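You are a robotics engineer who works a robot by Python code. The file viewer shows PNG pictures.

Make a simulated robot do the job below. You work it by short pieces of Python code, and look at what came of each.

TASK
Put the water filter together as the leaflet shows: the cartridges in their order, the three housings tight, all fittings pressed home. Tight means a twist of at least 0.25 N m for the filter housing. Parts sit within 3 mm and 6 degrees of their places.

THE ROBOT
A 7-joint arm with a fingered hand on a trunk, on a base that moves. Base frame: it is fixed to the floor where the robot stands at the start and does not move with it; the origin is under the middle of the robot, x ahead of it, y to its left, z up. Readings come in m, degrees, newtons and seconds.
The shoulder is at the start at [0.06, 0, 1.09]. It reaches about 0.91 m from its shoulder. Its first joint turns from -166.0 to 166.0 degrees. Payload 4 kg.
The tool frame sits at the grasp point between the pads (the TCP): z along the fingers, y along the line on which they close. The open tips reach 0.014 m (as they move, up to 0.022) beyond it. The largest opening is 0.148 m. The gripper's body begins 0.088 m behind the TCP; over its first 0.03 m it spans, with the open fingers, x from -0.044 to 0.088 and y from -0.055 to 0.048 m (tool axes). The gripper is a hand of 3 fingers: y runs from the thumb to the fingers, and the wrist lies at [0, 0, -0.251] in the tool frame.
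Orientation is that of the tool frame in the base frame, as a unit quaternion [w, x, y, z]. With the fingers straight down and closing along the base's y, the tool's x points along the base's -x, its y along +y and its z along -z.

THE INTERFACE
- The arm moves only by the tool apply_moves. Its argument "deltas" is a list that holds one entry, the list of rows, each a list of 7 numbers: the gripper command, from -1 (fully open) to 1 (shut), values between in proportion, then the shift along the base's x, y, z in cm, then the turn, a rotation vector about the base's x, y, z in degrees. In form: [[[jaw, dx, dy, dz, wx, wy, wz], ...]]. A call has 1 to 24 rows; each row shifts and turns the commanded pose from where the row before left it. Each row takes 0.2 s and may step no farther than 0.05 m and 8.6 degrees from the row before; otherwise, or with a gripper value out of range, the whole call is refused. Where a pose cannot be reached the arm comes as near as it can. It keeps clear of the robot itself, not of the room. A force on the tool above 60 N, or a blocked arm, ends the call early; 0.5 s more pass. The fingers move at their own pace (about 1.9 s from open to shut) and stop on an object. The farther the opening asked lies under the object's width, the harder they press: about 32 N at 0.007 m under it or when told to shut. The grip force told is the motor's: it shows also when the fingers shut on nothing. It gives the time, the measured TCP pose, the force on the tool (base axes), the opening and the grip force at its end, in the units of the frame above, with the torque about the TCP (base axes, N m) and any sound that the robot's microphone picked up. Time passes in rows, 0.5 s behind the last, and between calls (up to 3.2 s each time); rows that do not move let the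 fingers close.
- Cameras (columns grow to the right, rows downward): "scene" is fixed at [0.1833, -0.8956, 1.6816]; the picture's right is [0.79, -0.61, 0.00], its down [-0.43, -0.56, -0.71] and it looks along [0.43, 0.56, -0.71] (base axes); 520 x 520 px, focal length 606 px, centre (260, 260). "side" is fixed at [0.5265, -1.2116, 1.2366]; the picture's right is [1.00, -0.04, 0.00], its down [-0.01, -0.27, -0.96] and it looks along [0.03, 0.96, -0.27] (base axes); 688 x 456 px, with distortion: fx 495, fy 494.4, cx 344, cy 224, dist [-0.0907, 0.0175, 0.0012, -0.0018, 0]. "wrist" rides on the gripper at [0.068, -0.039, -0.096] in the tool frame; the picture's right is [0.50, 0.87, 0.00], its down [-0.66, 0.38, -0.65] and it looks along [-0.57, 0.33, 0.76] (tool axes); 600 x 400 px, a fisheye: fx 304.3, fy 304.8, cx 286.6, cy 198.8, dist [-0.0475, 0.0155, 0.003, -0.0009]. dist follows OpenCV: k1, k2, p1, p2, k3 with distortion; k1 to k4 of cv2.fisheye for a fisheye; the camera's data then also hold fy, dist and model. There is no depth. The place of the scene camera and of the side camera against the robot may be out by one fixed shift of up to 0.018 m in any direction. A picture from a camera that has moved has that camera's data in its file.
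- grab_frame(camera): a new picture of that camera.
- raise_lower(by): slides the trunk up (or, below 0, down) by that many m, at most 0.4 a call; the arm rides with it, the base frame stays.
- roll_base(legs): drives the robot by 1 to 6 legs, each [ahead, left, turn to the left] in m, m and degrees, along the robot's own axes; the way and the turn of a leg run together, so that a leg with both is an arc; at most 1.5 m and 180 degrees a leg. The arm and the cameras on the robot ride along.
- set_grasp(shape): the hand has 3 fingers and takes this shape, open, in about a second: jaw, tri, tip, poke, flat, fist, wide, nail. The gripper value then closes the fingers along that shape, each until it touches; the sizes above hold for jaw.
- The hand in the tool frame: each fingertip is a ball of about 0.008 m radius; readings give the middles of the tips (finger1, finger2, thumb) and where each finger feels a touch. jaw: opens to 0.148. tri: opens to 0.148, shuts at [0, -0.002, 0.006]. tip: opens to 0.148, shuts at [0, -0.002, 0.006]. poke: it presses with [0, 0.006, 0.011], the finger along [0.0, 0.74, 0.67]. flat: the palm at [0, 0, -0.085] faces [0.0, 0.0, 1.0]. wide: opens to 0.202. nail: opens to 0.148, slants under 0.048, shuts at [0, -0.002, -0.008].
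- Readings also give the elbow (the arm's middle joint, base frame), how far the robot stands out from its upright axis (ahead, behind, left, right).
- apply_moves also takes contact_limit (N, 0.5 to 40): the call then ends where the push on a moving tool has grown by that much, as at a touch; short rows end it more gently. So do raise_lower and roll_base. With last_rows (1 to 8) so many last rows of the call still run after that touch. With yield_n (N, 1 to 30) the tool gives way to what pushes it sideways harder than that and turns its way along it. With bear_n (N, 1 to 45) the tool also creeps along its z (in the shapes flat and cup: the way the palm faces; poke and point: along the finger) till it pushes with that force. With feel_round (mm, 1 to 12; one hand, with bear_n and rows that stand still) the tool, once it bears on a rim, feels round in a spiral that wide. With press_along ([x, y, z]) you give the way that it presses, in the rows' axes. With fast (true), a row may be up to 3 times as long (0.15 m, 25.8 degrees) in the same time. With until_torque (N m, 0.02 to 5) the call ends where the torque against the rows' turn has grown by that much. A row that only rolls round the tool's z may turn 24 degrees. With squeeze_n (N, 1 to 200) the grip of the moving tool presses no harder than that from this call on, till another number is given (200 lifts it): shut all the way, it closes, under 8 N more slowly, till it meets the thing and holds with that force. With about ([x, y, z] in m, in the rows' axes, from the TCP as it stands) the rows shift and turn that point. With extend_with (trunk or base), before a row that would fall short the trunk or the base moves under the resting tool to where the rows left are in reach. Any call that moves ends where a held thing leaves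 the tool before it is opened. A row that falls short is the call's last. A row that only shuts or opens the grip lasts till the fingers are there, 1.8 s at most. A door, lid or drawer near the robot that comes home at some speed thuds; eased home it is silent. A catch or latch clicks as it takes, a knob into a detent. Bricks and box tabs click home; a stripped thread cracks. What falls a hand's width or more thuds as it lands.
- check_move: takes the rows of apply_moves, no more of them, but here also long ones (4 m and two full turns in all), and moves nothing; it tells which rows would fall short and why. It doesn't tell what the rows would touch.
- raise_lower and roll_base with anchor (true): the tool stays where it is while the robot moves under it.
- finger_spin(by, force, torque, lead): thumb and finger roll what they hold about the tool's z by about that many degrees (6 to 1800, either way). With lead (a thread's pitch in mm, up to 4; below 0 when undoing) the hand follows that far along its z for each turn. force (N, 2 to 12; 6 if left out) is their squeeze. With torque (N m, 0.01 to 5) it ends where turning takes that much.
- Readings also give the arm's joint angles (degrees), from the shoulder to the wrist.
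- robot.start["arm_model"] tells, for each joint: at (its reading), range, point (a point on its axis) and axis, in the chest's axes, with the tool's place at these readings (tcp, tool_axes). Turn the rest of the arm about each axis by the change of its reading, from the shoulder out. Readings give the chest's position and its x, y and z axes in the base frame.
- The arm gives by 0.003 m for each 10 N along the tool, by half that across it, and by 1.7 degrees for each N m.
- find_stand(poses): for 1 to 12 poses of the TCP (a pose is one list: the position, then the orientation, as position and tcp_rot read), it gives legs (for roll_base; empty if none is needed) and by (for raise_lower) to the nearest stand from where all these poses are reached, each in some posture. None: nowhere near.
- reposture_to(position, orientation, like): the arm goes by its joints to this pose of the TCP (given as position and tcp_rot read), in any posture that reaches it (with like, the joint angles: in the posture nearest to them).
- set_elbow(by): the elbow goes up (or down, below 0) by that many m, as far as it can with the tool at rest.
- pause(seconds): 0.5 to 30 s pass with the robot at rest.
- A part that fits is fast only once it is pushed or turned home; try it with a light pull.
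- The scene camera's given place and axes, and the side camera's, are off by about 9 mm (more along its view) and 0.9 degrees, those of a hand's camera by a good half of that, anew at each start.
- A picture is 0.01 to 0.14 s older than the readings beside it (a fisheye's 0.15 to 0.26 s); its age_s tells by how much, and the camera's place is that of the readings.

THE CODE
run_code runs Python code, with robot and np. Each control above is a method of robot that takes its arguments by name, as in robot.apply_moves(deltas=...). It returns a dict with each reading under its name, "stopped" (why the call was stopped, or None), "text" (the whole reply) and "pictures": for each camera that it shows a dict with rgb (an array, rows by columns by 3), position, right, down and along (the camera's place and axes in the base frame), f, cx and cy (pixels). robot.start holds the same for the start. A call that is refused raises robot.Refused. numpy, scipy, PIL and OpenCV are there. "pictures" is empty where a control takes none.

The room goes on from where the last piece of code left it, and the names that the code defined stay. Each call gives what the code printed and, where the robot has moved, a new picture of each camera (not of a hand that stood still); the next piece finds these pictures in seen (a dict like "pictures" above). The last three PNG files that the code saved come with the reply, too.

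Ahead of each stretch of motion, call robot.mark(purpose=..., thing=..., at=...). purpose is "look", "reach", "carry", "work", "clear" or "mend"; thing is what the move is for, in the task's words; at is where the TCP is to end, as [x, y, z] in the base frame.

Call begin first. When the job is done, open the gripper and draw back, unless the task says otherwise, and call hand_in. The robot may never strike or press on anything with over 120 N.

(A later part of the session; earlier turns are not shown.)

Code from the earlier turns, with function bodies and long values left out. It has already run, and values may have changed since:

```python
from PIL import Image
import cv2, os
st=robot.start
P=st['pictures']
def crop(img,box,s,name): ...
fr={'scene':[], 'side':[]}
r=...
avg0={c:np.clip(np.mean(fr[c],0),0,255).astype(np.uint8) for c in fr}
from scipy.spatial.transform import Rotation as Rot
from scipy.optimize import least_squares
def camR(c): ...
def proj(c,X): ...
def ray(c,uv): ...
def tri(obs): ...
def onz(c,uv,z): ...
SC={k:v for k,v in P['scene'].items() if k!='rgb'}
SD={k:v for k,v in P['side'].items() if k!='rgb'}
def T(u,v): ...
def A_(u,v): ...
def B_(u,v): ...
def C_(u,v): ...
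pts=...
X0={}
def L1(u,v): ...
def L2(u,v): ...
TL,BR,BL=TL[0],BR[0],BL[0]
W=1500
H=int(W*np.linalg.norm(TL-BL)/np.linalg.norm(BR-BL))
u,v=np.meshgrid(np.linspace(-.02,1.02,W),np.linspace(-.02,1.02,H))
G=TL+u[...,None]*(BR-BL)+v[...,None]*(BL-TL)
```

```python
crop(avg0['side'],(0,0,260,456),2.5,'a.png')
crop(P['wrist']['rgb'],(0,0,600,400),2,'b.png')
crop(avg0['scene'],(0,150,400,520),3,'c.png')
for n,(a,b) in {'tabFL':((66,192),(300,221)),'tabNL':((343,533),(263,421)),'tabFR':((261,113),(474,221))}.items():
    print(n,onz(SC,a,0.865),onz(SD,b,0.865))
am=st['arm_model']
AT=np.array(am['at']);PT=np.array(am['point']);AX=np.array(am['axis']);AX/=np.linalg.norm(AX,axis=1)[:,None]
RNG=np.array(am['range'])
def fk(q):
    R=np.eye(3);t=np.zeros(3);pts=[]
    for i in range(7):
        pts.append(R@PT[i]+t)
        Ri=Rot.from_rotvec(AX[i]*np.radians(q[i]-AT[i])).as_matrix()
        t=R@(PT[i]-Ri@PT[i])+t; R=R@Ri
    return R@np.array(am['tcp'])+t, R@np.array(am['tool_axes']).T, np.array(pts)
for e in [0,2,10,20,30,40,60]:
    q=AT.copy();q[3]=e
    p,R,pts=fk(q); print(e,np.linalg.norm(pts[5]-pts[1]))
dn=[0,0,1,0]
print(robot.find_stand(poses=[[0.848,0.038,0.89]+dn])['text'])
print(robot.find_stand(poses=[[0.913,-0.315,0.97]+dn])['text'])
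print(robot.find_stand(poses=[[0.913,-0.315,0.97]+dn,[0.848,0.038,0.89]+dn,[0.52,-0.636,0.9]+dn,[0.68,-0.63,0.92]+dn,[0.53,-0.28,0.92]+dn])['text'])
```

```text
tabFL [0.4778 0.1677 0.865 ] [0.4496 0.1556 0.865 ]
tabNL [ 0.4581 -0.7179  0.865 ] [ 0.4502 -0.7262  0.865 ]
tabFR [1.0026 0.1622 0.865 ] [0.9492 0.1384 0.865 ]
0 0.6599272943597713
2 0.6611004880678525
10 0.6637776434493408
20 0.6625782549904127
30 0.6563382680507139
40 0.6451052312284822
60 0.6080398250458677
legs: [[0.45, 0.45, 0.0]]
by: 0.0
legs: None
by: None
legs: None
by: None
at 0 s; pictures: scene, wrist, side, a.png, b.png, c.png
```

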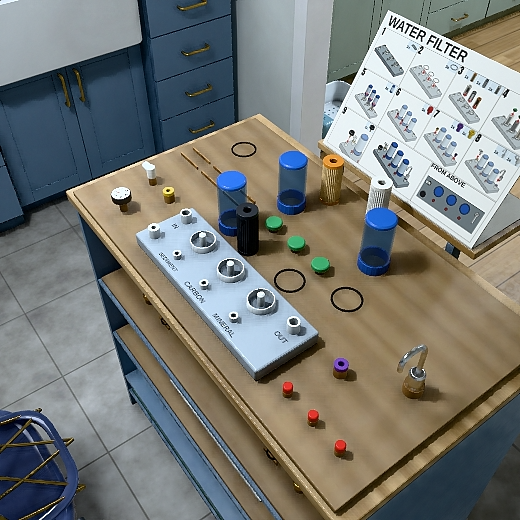

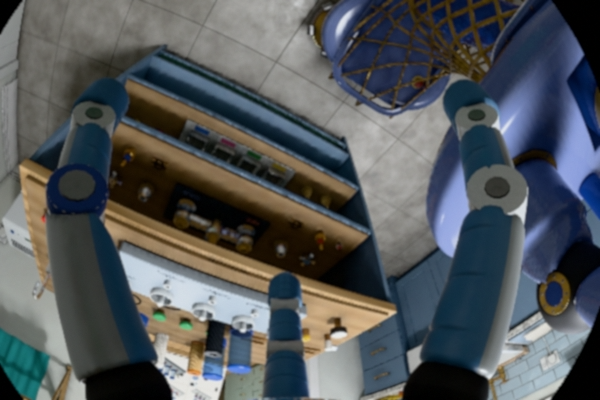

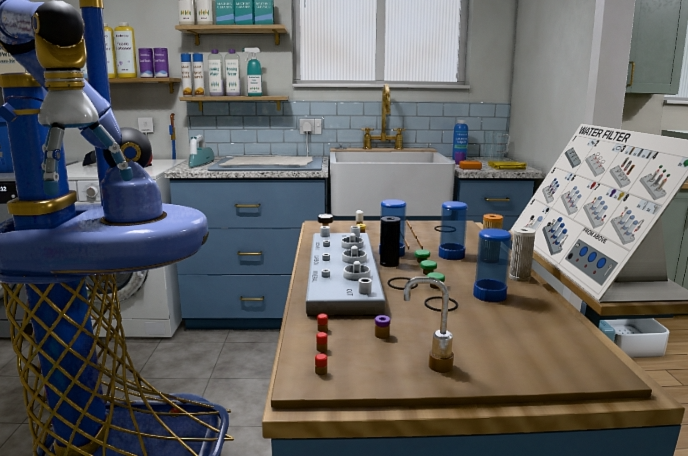

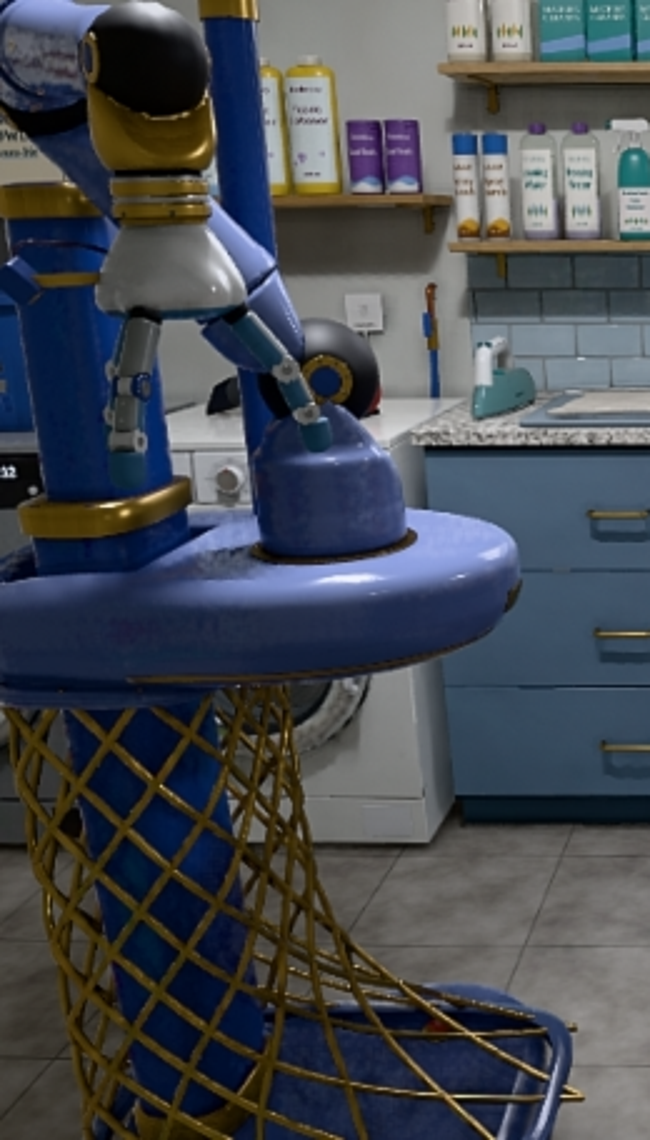

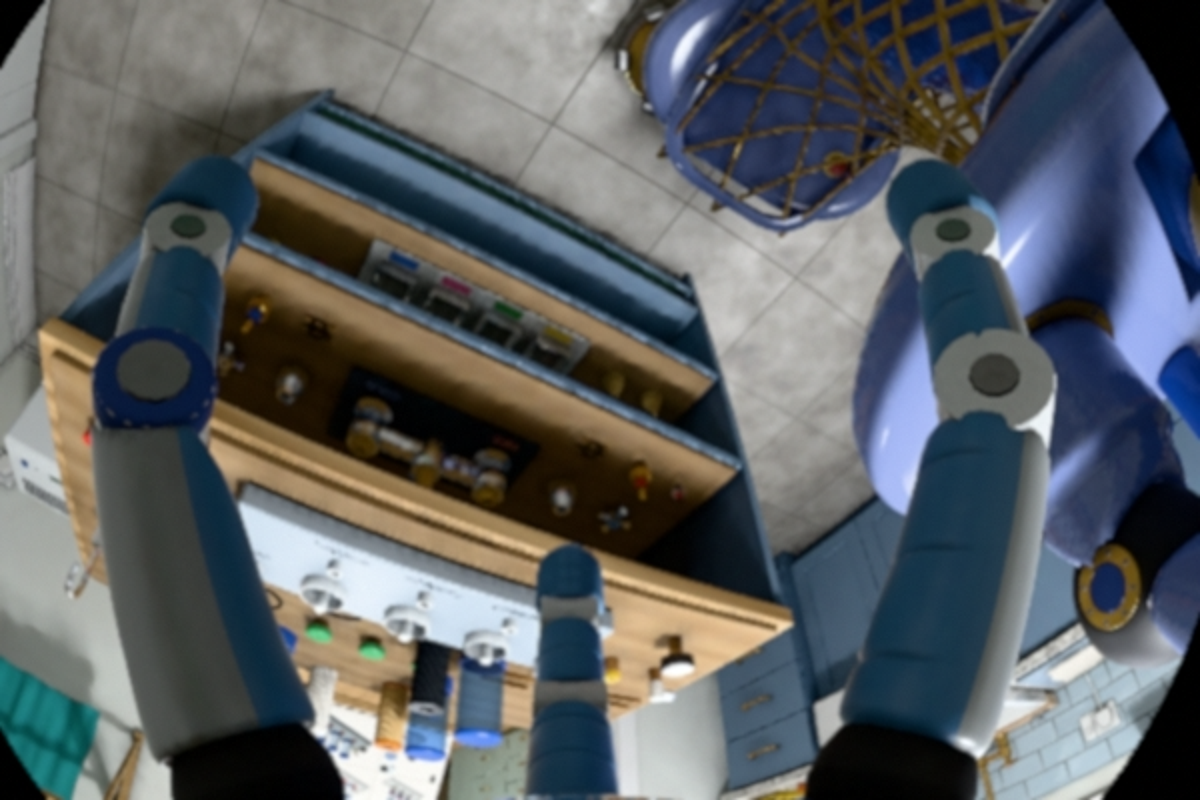

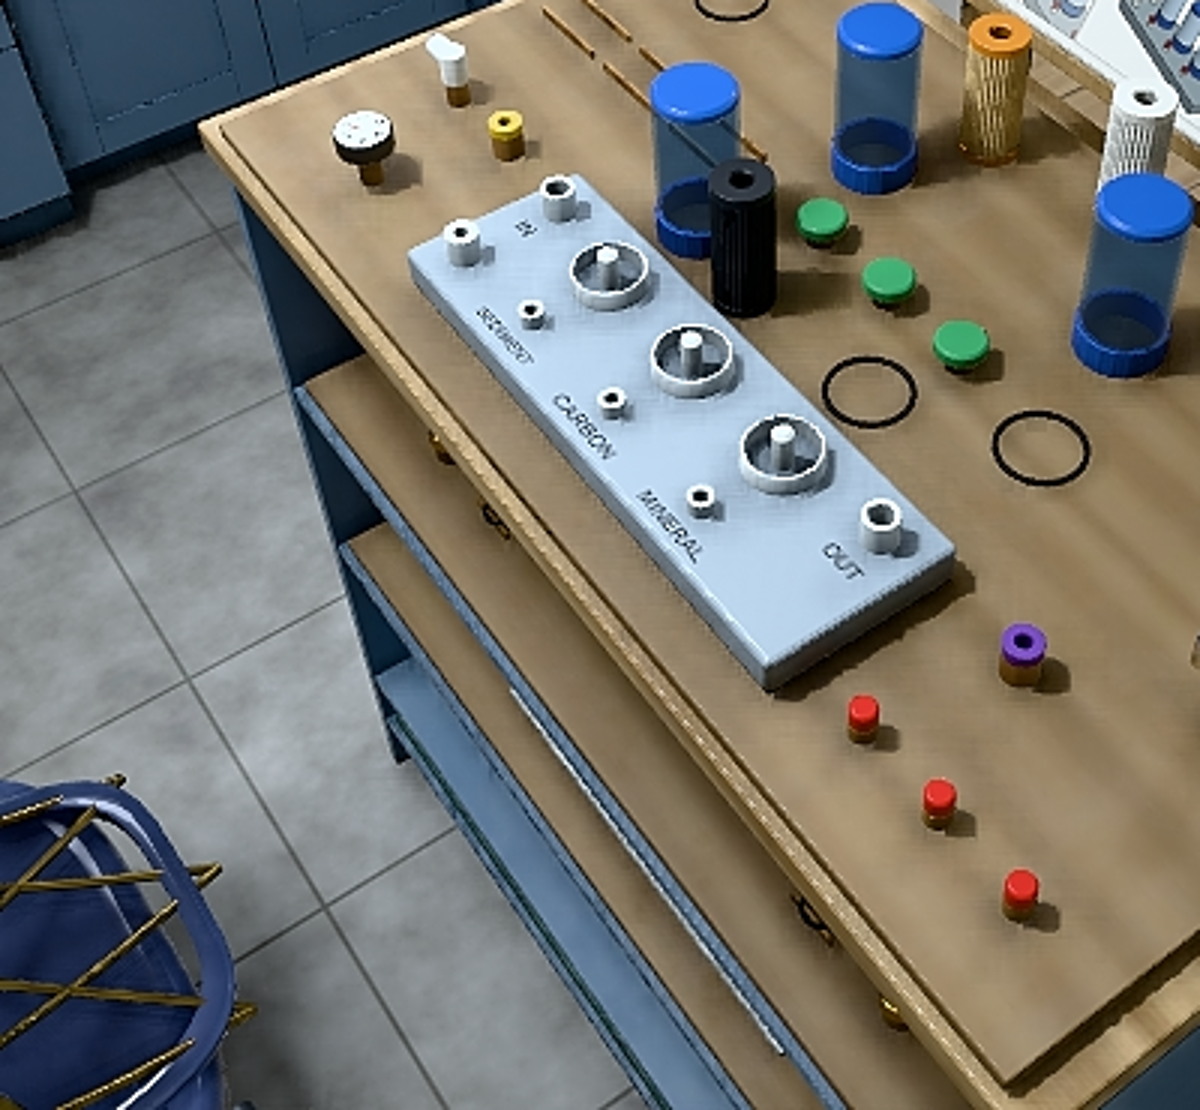

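```python
from PIL import ImageDraw
def q2R(q): return Rot.from_quat([q[1],q[2],q[3],q[0]]).as_matrix()
def R2q(R):
    x=Rot.from_matrix(R).as_quat(); return [float(x[3]),float(x[0]),float(x[1]),float(x[2])]
def avgframe(c,n=4):
    L=[robot.grab_frame(camera=c)['pictures'][c] for i in range(n)]
    p=dict(L[-1]); p['rgb']=np.clip(np.mean([l['rgb'].astype(float) for l in L],0)+.5,0,255).astype(np.uint8)
    return p
w0=avgframe('wrist',6)
Rt=q2R(st['tcp_rot']);pt=np.array(st['position'])
print('cam in tool',Rt.T@(w0['position']-pt), camR(w0)@Rt)
def sphere_outline(c,X,r,n=40):
    d=X-c['position'];L=np.linalg.norm(d);d/=L
    a=np.cross(d,[0.3,0.2,1]);a/=np.linalg.norm(a);b=np.cross(d,a)
    t=np.linspace(0,2*np.pi,n); rr=r*np.sqrt(1-(r/L)**2)
    return X-d*r*r/L+rr*(np.cos(t)[:,None]*a+np.sin(t)[:,None]*b)
def show(img,box,s,name,curves=(),marks=(),grid=0,gamma=1.0):
    if gamma!=1: img=(255*(img/255.)**gamma).astype(np.uint8)
    im=Image.fromarray(img).crop(box); im=im.resize((int(im.width*s),int(im.height*s)),Image.BICUBIC)
    d=ImageDraw.Draw(im)
    f=lambda uv:((uv[0]+.5-box[0])*s,(uv[1]+.5-box[1])*s)
    for cv in curves:
        for u in cv:
            x,y=f(u); d.rectangle([x-.5,y-.5,x+.5,y+.5],fill=(255,0,255))
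    for u in marks:
        x,y=f(u); d.line([x-5,y,x+5,y],fill=(255,0,0)); d.line([x,y-5,x,y+5],fill=(255,0,0))
    if grid:
        for u in range(int(np.ceil(box[0]/grid)*grid),box[2],grid):
            x,_=f((u,0)); d.line([x,0,x,8],fill=(255,255,0)); d.text((x+2,8),str(u),fill=(255,255,0))
        for v in range(int(np.ceil(box[1]/grid)*grid),box[3],grid):
            _,y=f((0,v)); d.line([0,y,8,y],fill=(255,255,0)); d.text((10,y-5),str(v),fill=(255,255,0))
    if name: im.save(name)
    return im
tips=[pt+Rt@np.array(t) for t in st['fingertips']]
show(w0['rgb'],(0,0,600,400),2.5,'a.png',[proj(w0,sphere_outline(w0,t,0.008)) for t in tips],[proj(w0,X0[k])[0] for k in X0])
show(avg0['side'],(20,100,160,210),8,'b.png',[proj(SD,sphere_outline(SD,t,0.008)) for t in tips],grid=10)
show(w0['rgb'],(100,230,400,400),5,'c.png',grid=20)
```

```text
cam in tool [ 0.068  -0.04   -0.0952] [[ 0.5033  0.8641 -0.0004]
 [-0.6538  0.3805 -0.6541]
 [-0.5651  0.3294  0.7564]]
at 0 s; pictures: a.png, b.png, c.png
```

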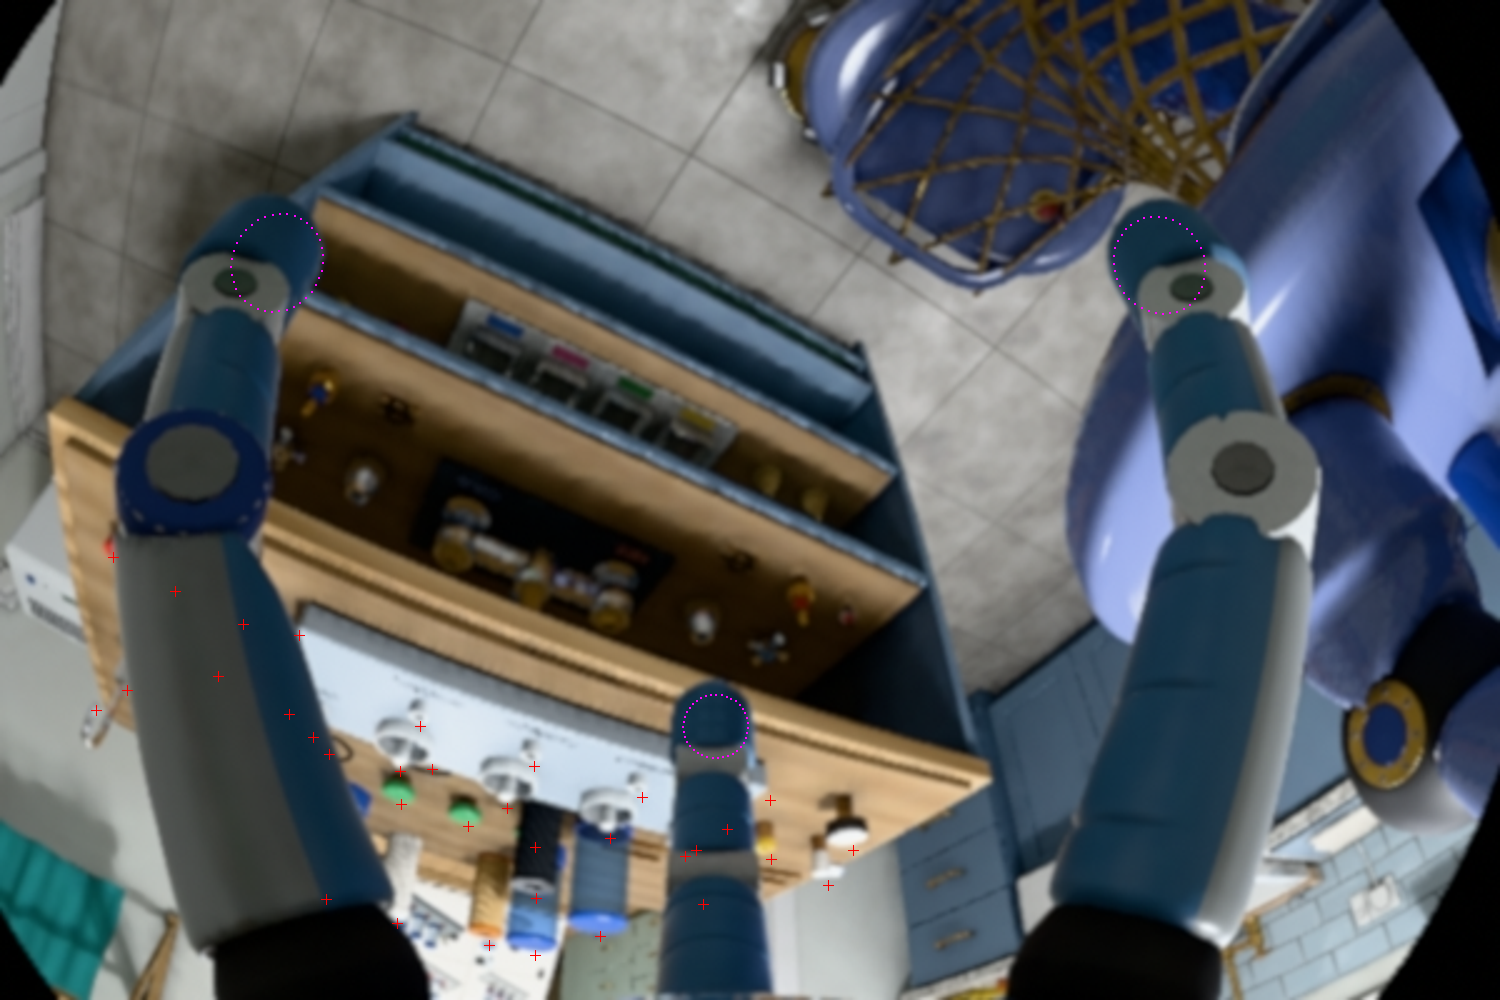

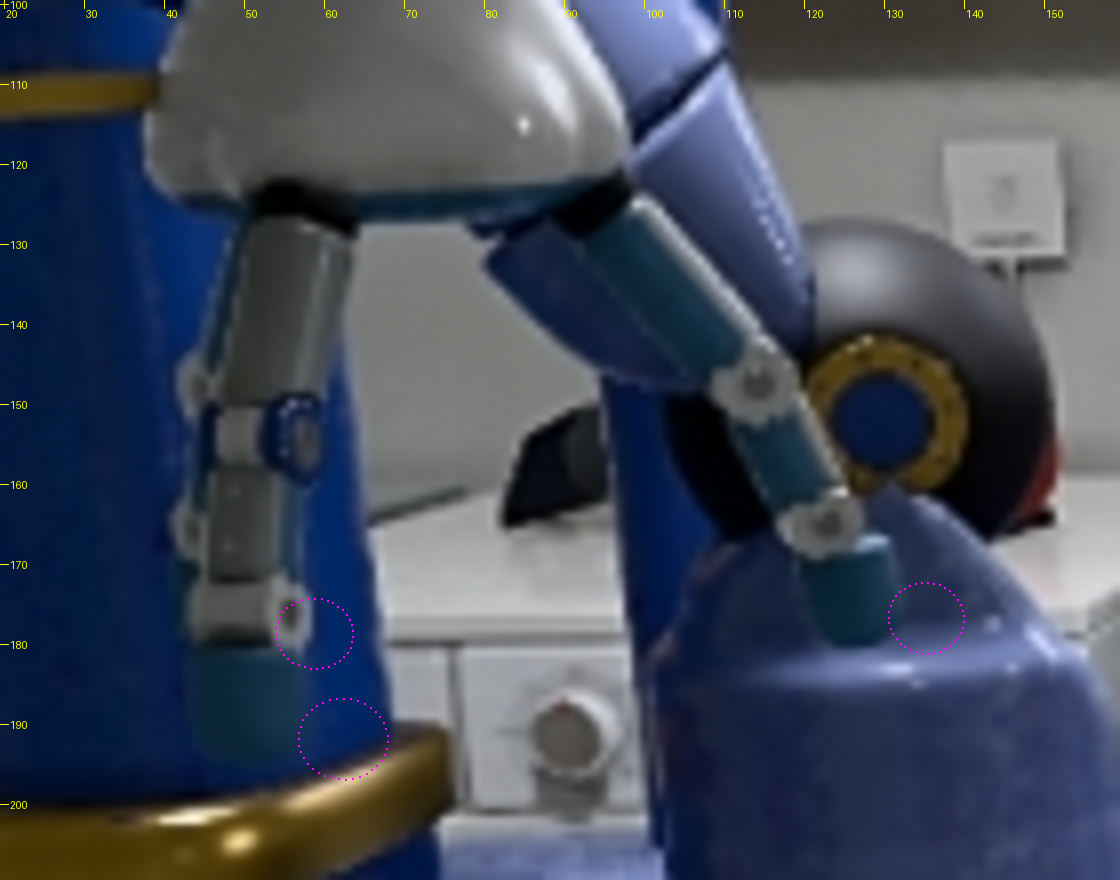

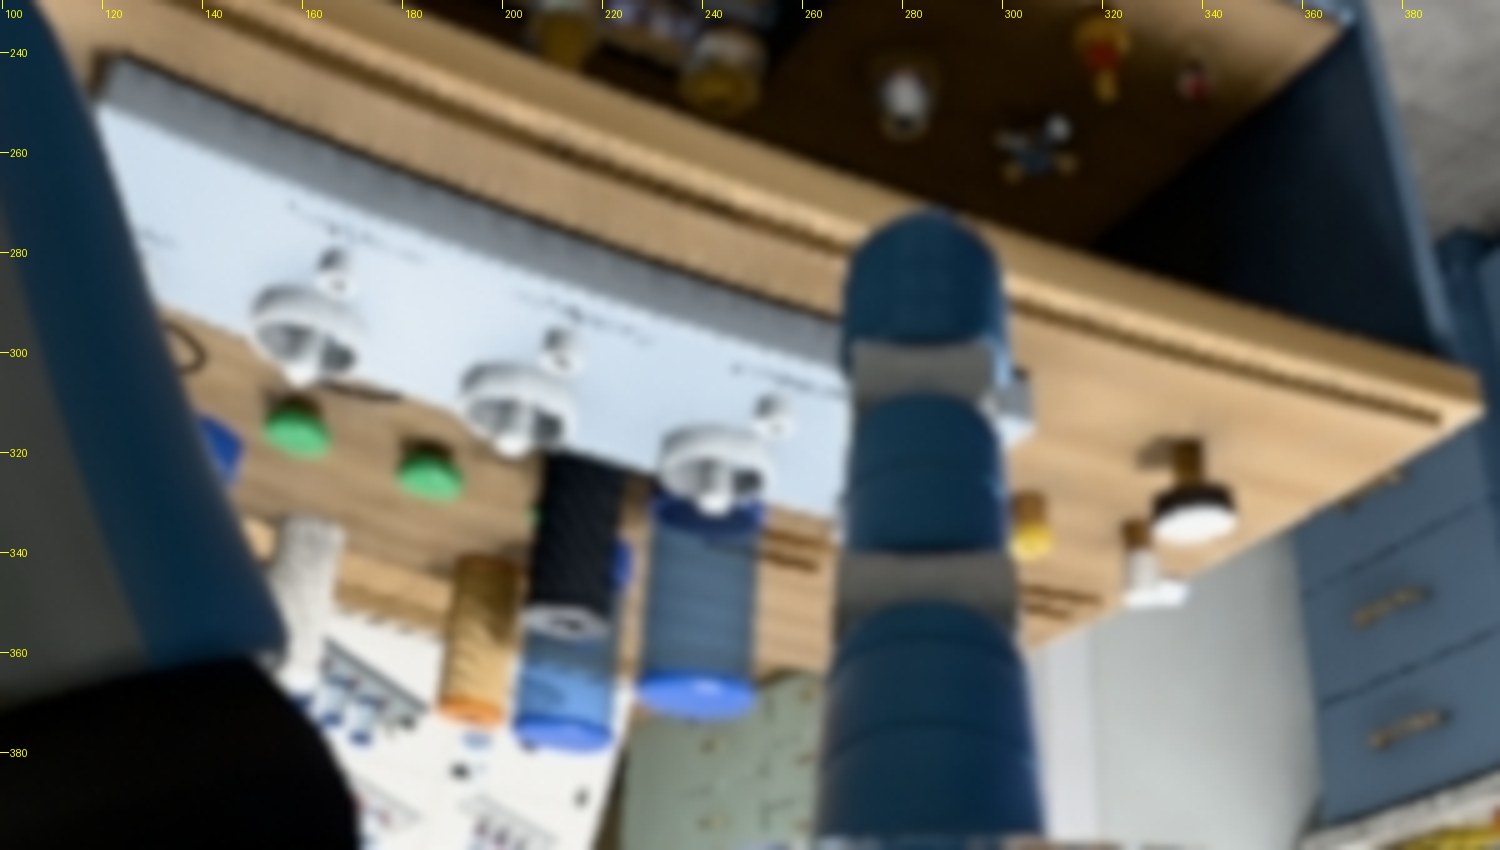

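```python
def nocam(p): return {k:v for k,v in p.items() if k!='rgb'}
def adj(c,d):
    # d: shift (camera axes), rotvec (camera axes)
    R=camR(c); R2=Rot.from_rotvec(d[3:6]).as_matrix()@R
    o=dict(c); o['position']=np.array(c['position'])+R.T@d[:3]; o['right'],o['down'],o['along']=R2; return o
W0=nocam(w0)
def D_(u,v): return (100+u/5-.5,230+v/5-.5)
def E_(u,v): return (u/2.5-.5,v/2.5-.5)
OBS=[] # (kind, cam, name, uv, sigma)
for k,(a,b) in pts.items():
    OBS.append(('scene',SC,k,a,0.4)); OBS.append(('side',SD,k,b,0.4))
for k,uv in {'post1':D_(714,503),'post2':D_(512,446),'post3':D_(301,374),'gauge':D_(1195,523),'yellow':D_(1033,547),'g2':D_(430,483),'g3':D_(296,437),'hA':D_(697,698),'hB':D_(564,736),'black':D_(566,622),'orange':D_(472,718),'v1':D_(776,427),'v2':D_(563,361),'v3':D_(339,285),'cornerNL':D_(97,103),'tabFL':D_(1484,408),'tabNL':E_(50,414)}.items():
    OBS.append(('wrist',W0,k,uv,0.7))
OBS+= [('scene',SC,'tabFL',(199/3-.5,150+124/3-.5),0.7),('side',SD,'tabNL',(263,421),1.0)]
X0['tabFL']=np.array([0.46,0.16,0.85]);X0['tabNL']=np.array([0.46,-0.72,0.85])
FIX={}
for i,t in enumerate(tips): FIX[f'tip{i}']=t
OBS+=[('side',SD,'tip1',(125.4,175.5),0.7),('side',SD,'tip2',(50.3,189.5),0.7)]
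GROUPS=[['post1','post2','post3'],['v1','v2','v3'],['g1','g2','g3'],['hA','hB','hC'],['black','orange','white'],['r1','r2','r3'],['red1','red2','red3'],['portIN','portOUT'],['cornerNL','cornerNR','cornerFL','cornerFR'],['tabFL','tabNL']]
CAL={'wrist':np.zeros(6),'scene':np.zeros(6),'side':np.zeros(6)}
def BA(verbose=True):
    names=sorted({o[2] for o in OBS if o[2] not in FIX})
    ix={n:i for i,n in enumerate(names)}
    byview={}
    for o in OBS: byview.setdefault(id(o[1]),[]).append(o)
    def unpack(x): return {'wrist':x[:6],'scene':x[6:12],'side':x[12:18]},x[18:21],x[21:].reshape(-1,3)
    def res(x):
        cal,sh,L=unpack(x); r=[]
        for ol in byview.values():
            c=adj(ol[0][1],cal[ol[0][0]])
            Xs=np.array([FIX[o[2]] if o[2] in FIX else L[ix[o[2]]] for o in ol])
            r.append(((proj(c,Xs)-np.array([o[3] for o in ol]))/np.array([o[4] for o in ol])[:,None]).ravel())
        r.append(cal['wrist'][:3]/0.003); r.append(cal['wrist'][3:]/np.radians(0.3))
        for k,c in(('scene',SC),('side',SD)):
            r.append((camR(c).T@cal[k][:3]-sh)/0.006); r.append(cal[k][3:]/np.radians(0.55))
        r.append(sh/0.009)
        for g in GROUPS:
            z=np.array([L[ix[n],2] for n in g if n in ix]); r.append((z-z.mean())/0.0004)
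        r.append((L-np.array([X0[n] for n in names])).ravel()/0.1)
        return np.concatenate(r)
    x0=np.concatenate([CAL['wrist'],CAL['scene'],CAL['side'],np.zeros(3)]+[X0[n] for n in names])
    s=least_squares(res,x0,loss='soft_l1',f_scale=2.0,x_scale=0.001)
    cal,sh,L=unpack(s.x); CAL.update(cal)
    C=np.linalg.inv(s.jac.T@s.jac); sd=np.sqrt(np.diag(C))
    X={n:L[ix[n]] for n in names}
    if verbose:
        print('cost',s.cost,len(s.fun))
        for k in cal: print(k,cal[k][:3]*1000,np.degrees(cal[k][3:]))
        for n in names: print(n,X[n],(sd[21+3*ix[n]:24+3*ix[n]]*1000).round(1))
    return X
X=BA()
```

```text
Traceback (most recent call last):
  File "code6", line 11, in <module>
    for k,(a,b) in pts.items():
                   ^^^^^^^^^
AttributeError: 'numpy.ndarray' object has no attribute 'items'. Did you mean: 'item'?
at 0 s; pictures: none, as the robot has not moved
```

```python
PIX={
'gauge':(B_(157,379),A_(262,142)),
'elbow':(B_(334,220),A_(398,128)),
'yellow':(B_(440,362),A_(403,181)),
'portIN':(B_(545,494),A_(381,189)),
'portG':(B_(352,584),A_(260,190)),
'post1':(B_(645,630),A_(371,217)),
'post2':(T(481,461),A_(377,269)),
'post3':(T(573,554),A_(387,331)),
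'v1':(B_(492,739),A_(265,247)),
'v2':(T(401,518),A_(264,299)),
'v3':(T(490,616),A_(263,362)),
'portOUT':(C_(262,69),A_(421,402)),
'purple':(C_(547,322),A_(490,555)),
'red1':(C_(227,453),A_(250,545)),
'red2':(C_(380,622),A_(248,618)),
'red3':(C_(543,804),A_(245,706)),
'hA':(B_(820,298),A_(534,90)),
'hB':(T(670,148),A_(779,97)),
'hC':(T(935,322),A_(940,211)),
'black':(B_(913,479),A_(522,154)),
'orange':(T(790,153),A_(932,144)),
'white':(T(935,217),A_(1057,202)),
'g1':(B_(1074,551),A_(649,290)),
'g2':(T(679,398),A_(674,333)),
'g3':(T(751,461),A_(703,382)),
'r1':(B_(893,116),A_(741,195)),
'r2':(T(659,512),A_(571,413)),
'r3':(T(831,568),A_(725,495)),
'cornerNL':(C_(35,372),A_(186,485)),
'cornerNR':(C_(410,138),A_(502,482)),
'cornerFL':(B_(247,625),A_(216,213)),
'cornerFR':(B_(583,467),A_(428,212)),
'tapbody':(C_(1007,378),A_(732,615)),
'taptip':(C_(898,366),A_(587,480)),
}
OBS=[]
for k,(a,b) in PIX.items():
    OBS.append(('scene',SC,k,a,0.4)); OBS.append(('side',SD,k,b,0.4))
for k,uv in {'post1':D_(714,503),'post2':D_(512,446),'post3':D_(301,374),'gauge':D_(1195,523),'yellow':D_(1033,547),'g2':D_(430,483),'g3':D_(296,437),'hA':D_(697,698),'hB':D_(564,736),'black':D_(566,622),'orange':D_(472,718),'v1':D_(776,427),'v2':D_(563,361),'v3':D_(339,285),'cornerNL':D_(97,103),'tabFL':D_(1484,408),'tabNL':E_(50,414)}.items():
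    OBS.append(('wrist',W0,k,uv,0.7))
OBS+= [('scene',SC,'tabFL',(199/3-.5,150+124/3-.5),0.7),('side',SD,'tabNL',(263,421),1.0)]
X0['tabFL']=np.array([0.46,0.16,0.85]);X0['tabNL']=np.array([0.46,-0.72,0.85])
FIX={}
for i,t in enumerate(tips): FIX[f'tip{i}']=t
OBS+=[('side',SD,'tip1',(125.4,175.5),0.7),('side',SD,'tip2',(50.3,189.5),0.7)]
GROUPS=[['post1','post2','post3'],['v1','v2','v3'],['g1','g2','g3'],['hA','hB','hC'],['black','orange','white'],['r1','r2','r3'],['red1','red2','red3'],['portIN','portOUT'],['cornerNL','cornerNR','cornerFL','cornerFR'],['tabFL','tabNL']]
CAL={'wrist':np.zeros(6),'scene':np.zeros(6),'side':np.zeros(6)}
def BA(verbose=True):
    names=sorted({o[2] for o in OBS if o[2] not in FIX})
    ix={n:i for i,n in enumerate(names)}
    byview={}
    for o in OBS: byview.setdefault(id(o[1]),[]).append(o)
    def unpack(x): return {'wrist':x[:6],'scene':x[6:12],'side':x[12:18]},x[18:21],x[21:].reshape(-1,3)
    def res(x):
        cal,sh,L=unpack(x); r=[]
        for ol in byview.values():
            c=adj(ol[0][1],cal[ol[0][0]])
            Xs=np.array([FIX[o[2]] if o[2] in FIX else L[ix[o[2]]] for o in ol])
            r.append(((proj(c,Xs)-np.array([o[3] for o in ol]))/np.array([o[4] for o in ol])[:,None]).ravel())
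        r.append(cal['wrist'][:3]/0.003); r.append(cal['wrist'][3:]/np.radians(0.3))
        for k,c in(('scene',SC),('side',SD)):
            r.append((camR(c).T@cal[k][:3]-sh)/0.006); r.append(cal[k][3:]/np.radians(0.55))
        r.append(sh/0.009)
        for g in GROUPS:
            z=np.array([L[ix[n],2] for n in g if n in ix]); r.append((z-z.mean())/0.0004)
        r.append((L-np.array([X0[n] for n in names])).ravel()/0.1)
        return np.concatenate(r)
    x0=np.concatenate([CAL['wrist'],CAL['scene'],CAL['side'],np.zeros(3)]+[X0[n] for n in names])
    s=least_squares(res,x0,loss='soft_l1',f_scale=2.0,x_scale=0.001)
    cal,sh,L=unpack(s.x); CAL.update(cal)
    C=np.linalg.inv(s.jac.T@s.jac); sd=np.sqrt(np.diag(C))
    X={n:L[ix[n]] for n in names}
    if verbose:
        print('cost',s.cost,len(s.fun))
        for k in cal: print(k,cal[k][:3]*1000,np.degrees(cal[k][3:]))
        for n in names: print(n,X[n],(sd[21+3*ix[n]:24+3*ix[n]]*1000).round(1))
    return X
X=BA()
```

```text
cost 16.786758600401846 336
wrist [-0.2257  1.4658  0.1263] [ 0.637  -0.1812 -0.013 ]
scene [ 0.6958 -4.5358  1.9899] [ 0.5514 -0.0362  0.2033]
side [0.8554 4.7341 9.7111] [-0.2582 -0.7552  0.1354]
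black [ 0.6704 -0.2271  0.9732] [4.1 4.4 2.6]
cornerFL [ 0.5112 -0.0889  0.9018] [3.2 5.2 2.4]
cornerFR [ 0.6362 -0.0893  0.9018] [4.1 5.4 2.4]
cornerNL [ 0.5037 -0.4718  0.9017] [3.  3.3 2.3]
cornerNR [ 0.63   -0.4734  0.9016] [3.9 3.6 2.4]
elbow [0.6298 0.0568 0.9177] [4.4 6.9 2.9]
g1 [ 0.7429 -0.2149  0.8958] [4.7 4.8 2.8]
g2 [ 0.7408 -0.2854  0.8958] [4.6 4.4 2.8]
g3 [ 0.74   -0.3541  0.8959] [4.6 4.2 2.8]
gauge [0.5394 0.0164 0.9182] [3.7 6.1 2.5]
hA [ 0.6857 -0.1591  0.9919] [4.3 4.8 2.5]
hB [ 0.816  -0.1799  0.9919] [5.2 5.1 2.5]
hC [ 0.8293 -0.4005  0.9921] [5.3 4.2 2.5]
orange [ 0.8918 -0.2122  0.9733] [5.8 5.1 2.7]
portG [ 0.5368 -0.1152  0.9239] [3.4 5.2 2.5]
portIN [ 0.6062 -0.117   0.9249] [3.8 5.1 2.4]
portOUT [ 0.6    -0.4447  0.925 ] [3.6 3.6 2.4]
post1 [ 0.5947 -0.1926  0.9298] [3.6 4.5 2.3]
post2 [ 0.5923 -0.2822  0.9298] [3.5 4.  2.3]
post3 [ 0.591  -0.371   0.9297] [3.5 3.7 2.3]
purple [ 0.6177 -0.54    0.9021] [3.9 3.5 2.6]
r1 [0.856  0.0371 0.8758] [6.1 7.1 2.9]
r2 [ 0.6813 -0.3389  0.8759] [4.2 4.1 2.9]
r3 [ 0.7329 -0.4345  0.8759] [4.6 3.9 2.9]
red1 [ 0.5291 -0.5183  0.8977] [3.3 3.4 2.4]
red2 [ 0.5281 -0.5776  0.8978] [3.4 3.4 2.4]
red3 [ 0.527  -0.6369  0.8978] [3.5 3.4 2.4]
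tabFL [0.4752 0.1599 0.8614] [4.  7.9 2.8]
tabNL [ 0.4596 -0.7189  0.8615] [3.4 3.9 2.8]
tapbody [ 0.6853 -0.6312  0.9236] [4.5 3.7 2.6]
taptip [ 0.6356 -0.6302  0.9721] [4.1 3.6 2.3]
v1 [ 0.5391 -0.1911  0.9146] [3.3 4.4 2.3]
v2 [ 0.5373 -0.2799  0.9147] [3.2 3.9 2.3]
v3 [ 0.5358 -0.3689  0.9148] [3.2 3.6 2.3]
white [ 0.9183 -0.3174  0.973 ] [6.  4.8 2.7]
yellow [ 0.6278 -0.013   0.9007] [4.2 6.  2.8]
at 0 s; pictures: none, as the robot has not moved
```

```python
S={'r':st}
KEYS=['time','position','tcp_rot','wrist_force','ft_torque','opening','grasp_force','joint angles']
def rep(r,extra=()):
    S['r']=r
    print(' | '.join(f"{k}={r.get(k)}" for k in list(KEYS)+list(extra)), '| stopped=',r['stopped'])
    known=('time','position','tcp_rot','wrist_force','ft_torque','opening','grasp_force','shape','fingertips','joint angles','elbow','trunk','robot x','stands out','chest')
    for l in r['text'].split('\n'):
        if l.strip() and not l.startswith(known): print('   >>',l)
    return r
def pos(): return np.array(S['r']['position'])
def rot(): return q2R(S['r']['tcp_rot'])
robot.mark(purpose='reach',thing='O-ring',at=[0.856,0.037,0.889])
rep(robot.raise_lower(by=0.06),['trunk travel left (down, up)'])
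r=rep(robot.roll_base(legs=[[0.175,-0.02,0]]),['robot x, y, heading','chest position','chest axes','stands out'])
```

```text
time=1.3 | position=[0.1095, -0.3706, 1.1469] | tcp_rot=[0.0, 0.001, 1.0, 0.0] | wrist_force=[0.3, 0.7, 0.2] | ft_torque=[-0.01, 0.0, 0.01] | opening=0.1478 | grasp_force=0.2 | joint angles=[-27.3, -38.2, -81.2, 107.9, -38.2, 81.3, -134.8] | trunk travel left (down, up)=[-0.585, 0.005] | stopped= None
time=3.2 | position=[0.2835, -0.3904, 1.1468] | tcp_rot=[0.0, 0.002, 1.0, 0.0] | wrist_force=[0.3, 0.7, 0.0] | ft_torque=[0.01, 0.03, 0.0] | opening=0.1478 | grasp_force=0.0 | joint angles=[-27.3, -38.2, -81.1, 107.9, -38.2, 81.3, -134.8] | robot x, y, heading=[0.172, -0.0207, -0.1] | chest position=[0.1751, -0.0202, 1.1498] | chest axes=[[1.0, -0.0013, -0.0004], [0.0013, 1.0, 0.0001], [0.0004, -0.0001, 1.0]] | stands out=[0.261, 0.318, 0.311, 0.461] | stopped= None
at 3 s; pictures: scene, wrist, side
```

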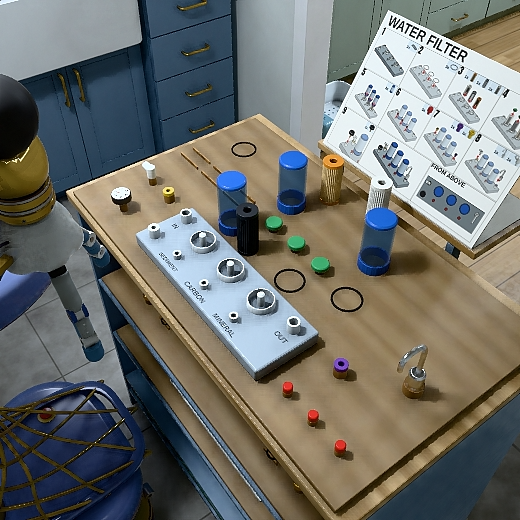

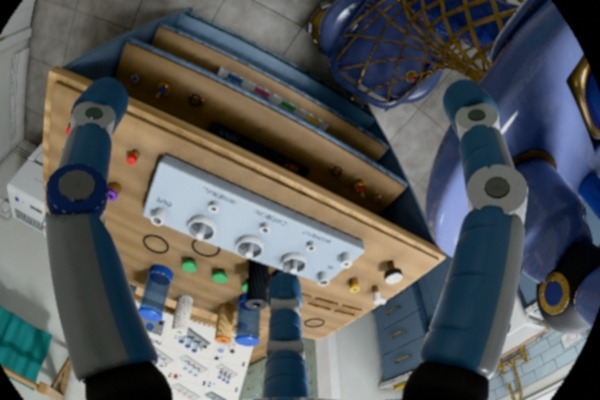

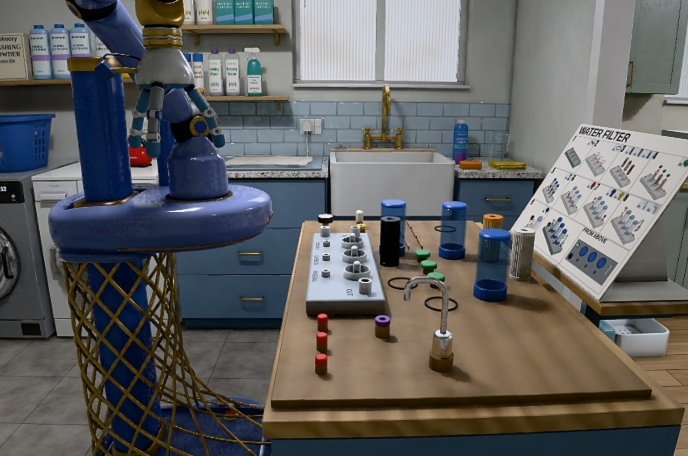

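```python
from scipy.interpolate import CubicSpline, PchipInterpolator
from scipy.spatial.transform import Slerp
VIEWS=[]
def snap(tag=None,n=3):
    p=avgframe('wrist',n); p['tcp']=pos(); p['R']=rot(); p['tag']=tag; p['tips']=np.array(S['r']['fingertips']); VIEWS.append(p)
    print('view',len(VIEWS)-1,tag,'cam in tool',(p['R'].T@(p['position']-p['tcp'])).round(4))
    return p
RD=np.diag([-1.,1,-1])
def Rz(a): return Rot.from_euler('z',a,degrees=True).as_matrix()
def ori(yaw=0,tilt=0,toward=0):
    # tilt: fingers point by 'tilt' degrees toward azimuth 'toward'
    a=np.radians(toward); ax=np.array([np.sin(a),-np.cos(a),0])
    return Rot.from_rotvec(ax*np.radians(tilt)).as_matrix()@Rz(yaw)@RD
def gcmd(op): return float(np.clip(1-2*op/0.148,-1,1))
S['g']=-1.0
def plan(wps,R1=None,g=None,v=0.045,w=8.0,blend=0.04,gspan=(0,1),rspan=(0,1),nmin=1):
    p0=pos();R0=rot(); Pn=[p0]+[np.array(p,float) for p in wps]
    path=[Pn[0]]
    for i in range(1,len(Pn)-1):
        a,b,c=Pn[i-1],Pn[i],Pn[i+1]
        la,lc=np.linalg.norm(b-a),np.linalg.norm(c-b)
        da=min(blend,la*(0.5 if i>1 else 0.6));dc=min(blend,lc*(0.5 if i<len(Pn)-2 else 0.6))
        s=b+(a-b)/max(la,1e-9)*da;e=b+(c-b)/max(lc,1e-9)*dc
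        for t in np.linspace(0,1,12): path.append((1-t)**2*s+2*t*(1-t)*b+t*t*e)
    path.append(Pn[-1]); path=np.array(path)
    L=np.concatenate([[0],np.cumsum(np.linalg.norm(np.diff(path,axis=0),axis=1)+1e-12)])
    if R1 is None: R1=R0
    rv=Rot.from_matrix(R1@R0.T).as_rotvec(); ang=np.degrees(np.linalg.norm(rv))
    n=nmin
    while True:
        k=min(3,(n+1)//2); wt=np.array([min(i+1,n-i,k+1)/(k+1) for i in range(n)]); u=np.concatenate([[0],np.cumsum(wt)/wt.sum()])
        ur=np.clip((u-rspan[0])/(rspan[1]-rspan[0]),0,1)
        if (np.diff(u).max()*L[-1]<=v and np.diff(ur).max()*ang<=w) or n>90: break
        n+=1
    Q=np.stack([np.interp(u*L[-1],L,path[:,j]) for j in range(3)],1)
    g0=S['g']; g1=g0 if g is None else g
    ug=np.clip((u-gspan[0])/(gspan[1]-gspan[0]),0,1)
    rows=[[float(g0+(g1-g0)*ug[i+1])]+[float(x) for x in (Q[i+1]-Q[i])*100]+[float(x) for x in np.degrees(rv)*(ur[i+1]-ur[i])] for i in range(n)]
    return rows
def run(rows,**kw):
    for i in range(0,len(rows),24):
        ch=rows[i:i+24]
        r=robot.apply_moves(deltas=[ch],**kw); S['g']=ch[-1][0]; rep(r)
        if r['stopped']: break
    return r
def go(wps,R1=None,g=None,check=False,kw={},**k):
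    rows=plan(wps,R1,g,**k)
    if check:
        print(len(rows),robot.check_move(deltas=[rows[:24]])['text']); return
    return run(rows,**kw)
snap('afterroll')
go([[0.50,-0.33,1.04]],ori(0),check=True)
go([[0.50,-0.33,1.04],[0.64,-0.10,1.04],[0.83,0.03,0.98],[0.856,0.037,0.889]],ori(0),check=True)
```

```text
view 0 afterroll cam in tool [ 0.0694 -0.0379 -0.0951]
9 every row is in reach
fingertips at the last pose, as now bent (base frame): [[0.428, -0.289, 1.034], [0.57, -0.288, 1.034], [0.499, -0.411, 1.034]]
22 every row is in reach
fingertips at the last pose, as now bent (base frame): [[0.784, 0.079, 0.883], [0.926, 0.079, 0.883], [0.855, -0.044, 0.883]]
at 3 s; pictures: scene, wrist, side
```

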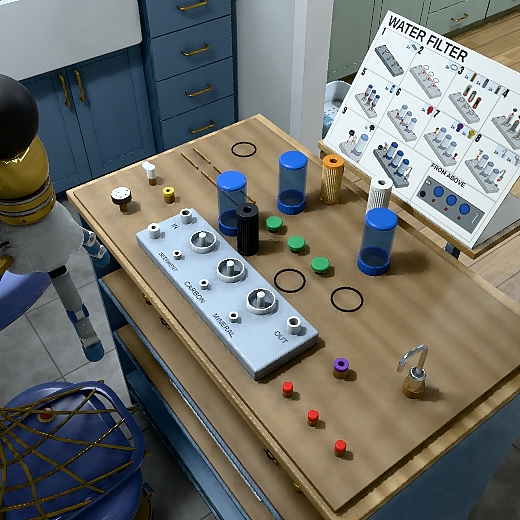

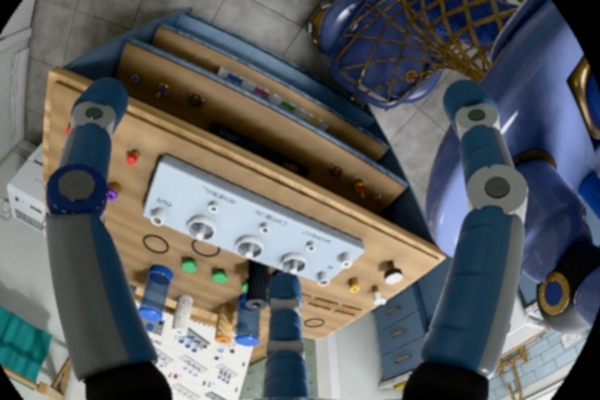

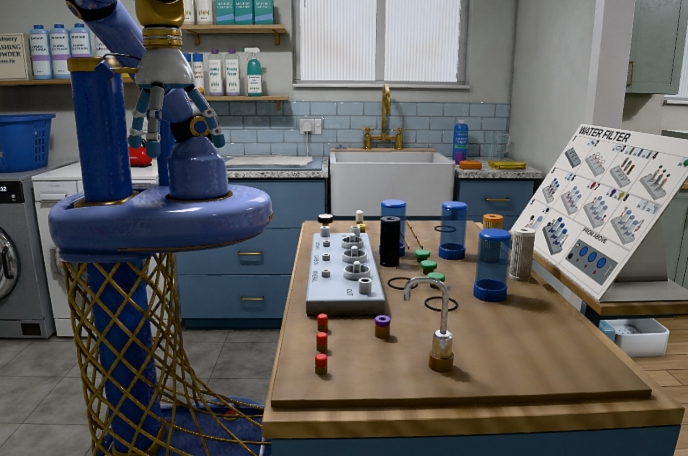

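```python
print(VIEWS[0]['position'],W0['position'])
robot.mark(purpose='reach',thing='O-ring',at=[0.856,0.037,0.889])
go([[0.52,-0.33,1.03]],ori(0))
v=snap('plate1'); print(v['position'])
go([[0.62,-0.13,1.04]],ori(0))
v=snap('plate2'); print(v['position'])
for i in (0,1,2):
    c=adj(nocam(VIEWS[i]),CAL['wrist'])
    show(VIEWS[i]['rgb'],(0,0,600,400),2.5,f'v{i}.png',marks=[proj(c,X[k])[0] for k in X])
```

```text
[ 0.2139 -0.428   1.2419] [ 0.0419 -0.4093  1.183 ]
time=5.6 | position=[0.5178, -0.3294, 1.0288] | tcp_rot=[-0.001, 0.002, 1.0, 0.0] | wrist_force=[-0.4, 1.0, -0.5] | ft_torque=[0.0, -0.02, 0.0] | opening=0.1478 | grasp_force=0.1 | joint angles=[-79.3, -41.2, -106.9, 109.5, -44.4, 64.5, -99.8] | stopped= None
   >> joints allow a turn about the tool's z of: [290.0, -90.0]
view 1 plate1 cam in tool [ 0.0675 -0.0395 -0.0954]
[ 0.4503 -0.3686  1.1243]
time=7.7 | position=[0.6203, -0.13, 1.0411] | tcp_rot=[0.001, -0.002, 1.0, 0.001] | wrist_force=[-0.9, -0.4, 0.3] | ft_torque=[-0.02, -0.01, 0.0] | opening=0.1478 | grasp_force=0.1 | joint angles=[-108.1, -35.4, -106.8, 112.4, -38.8, 62.1, -72.1] | stopped= None
   >> joints allow a turn about the tool's z of: [260.0, -120.0]
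view 2 plate2 cam in tool [ 0.0667 -0.0401 -0.0961]
[ 0.5536 -0.1706  1.137 ]
at 8 s; pictures: scene, wrist, side, v0.png, v1.png, v2.png
```

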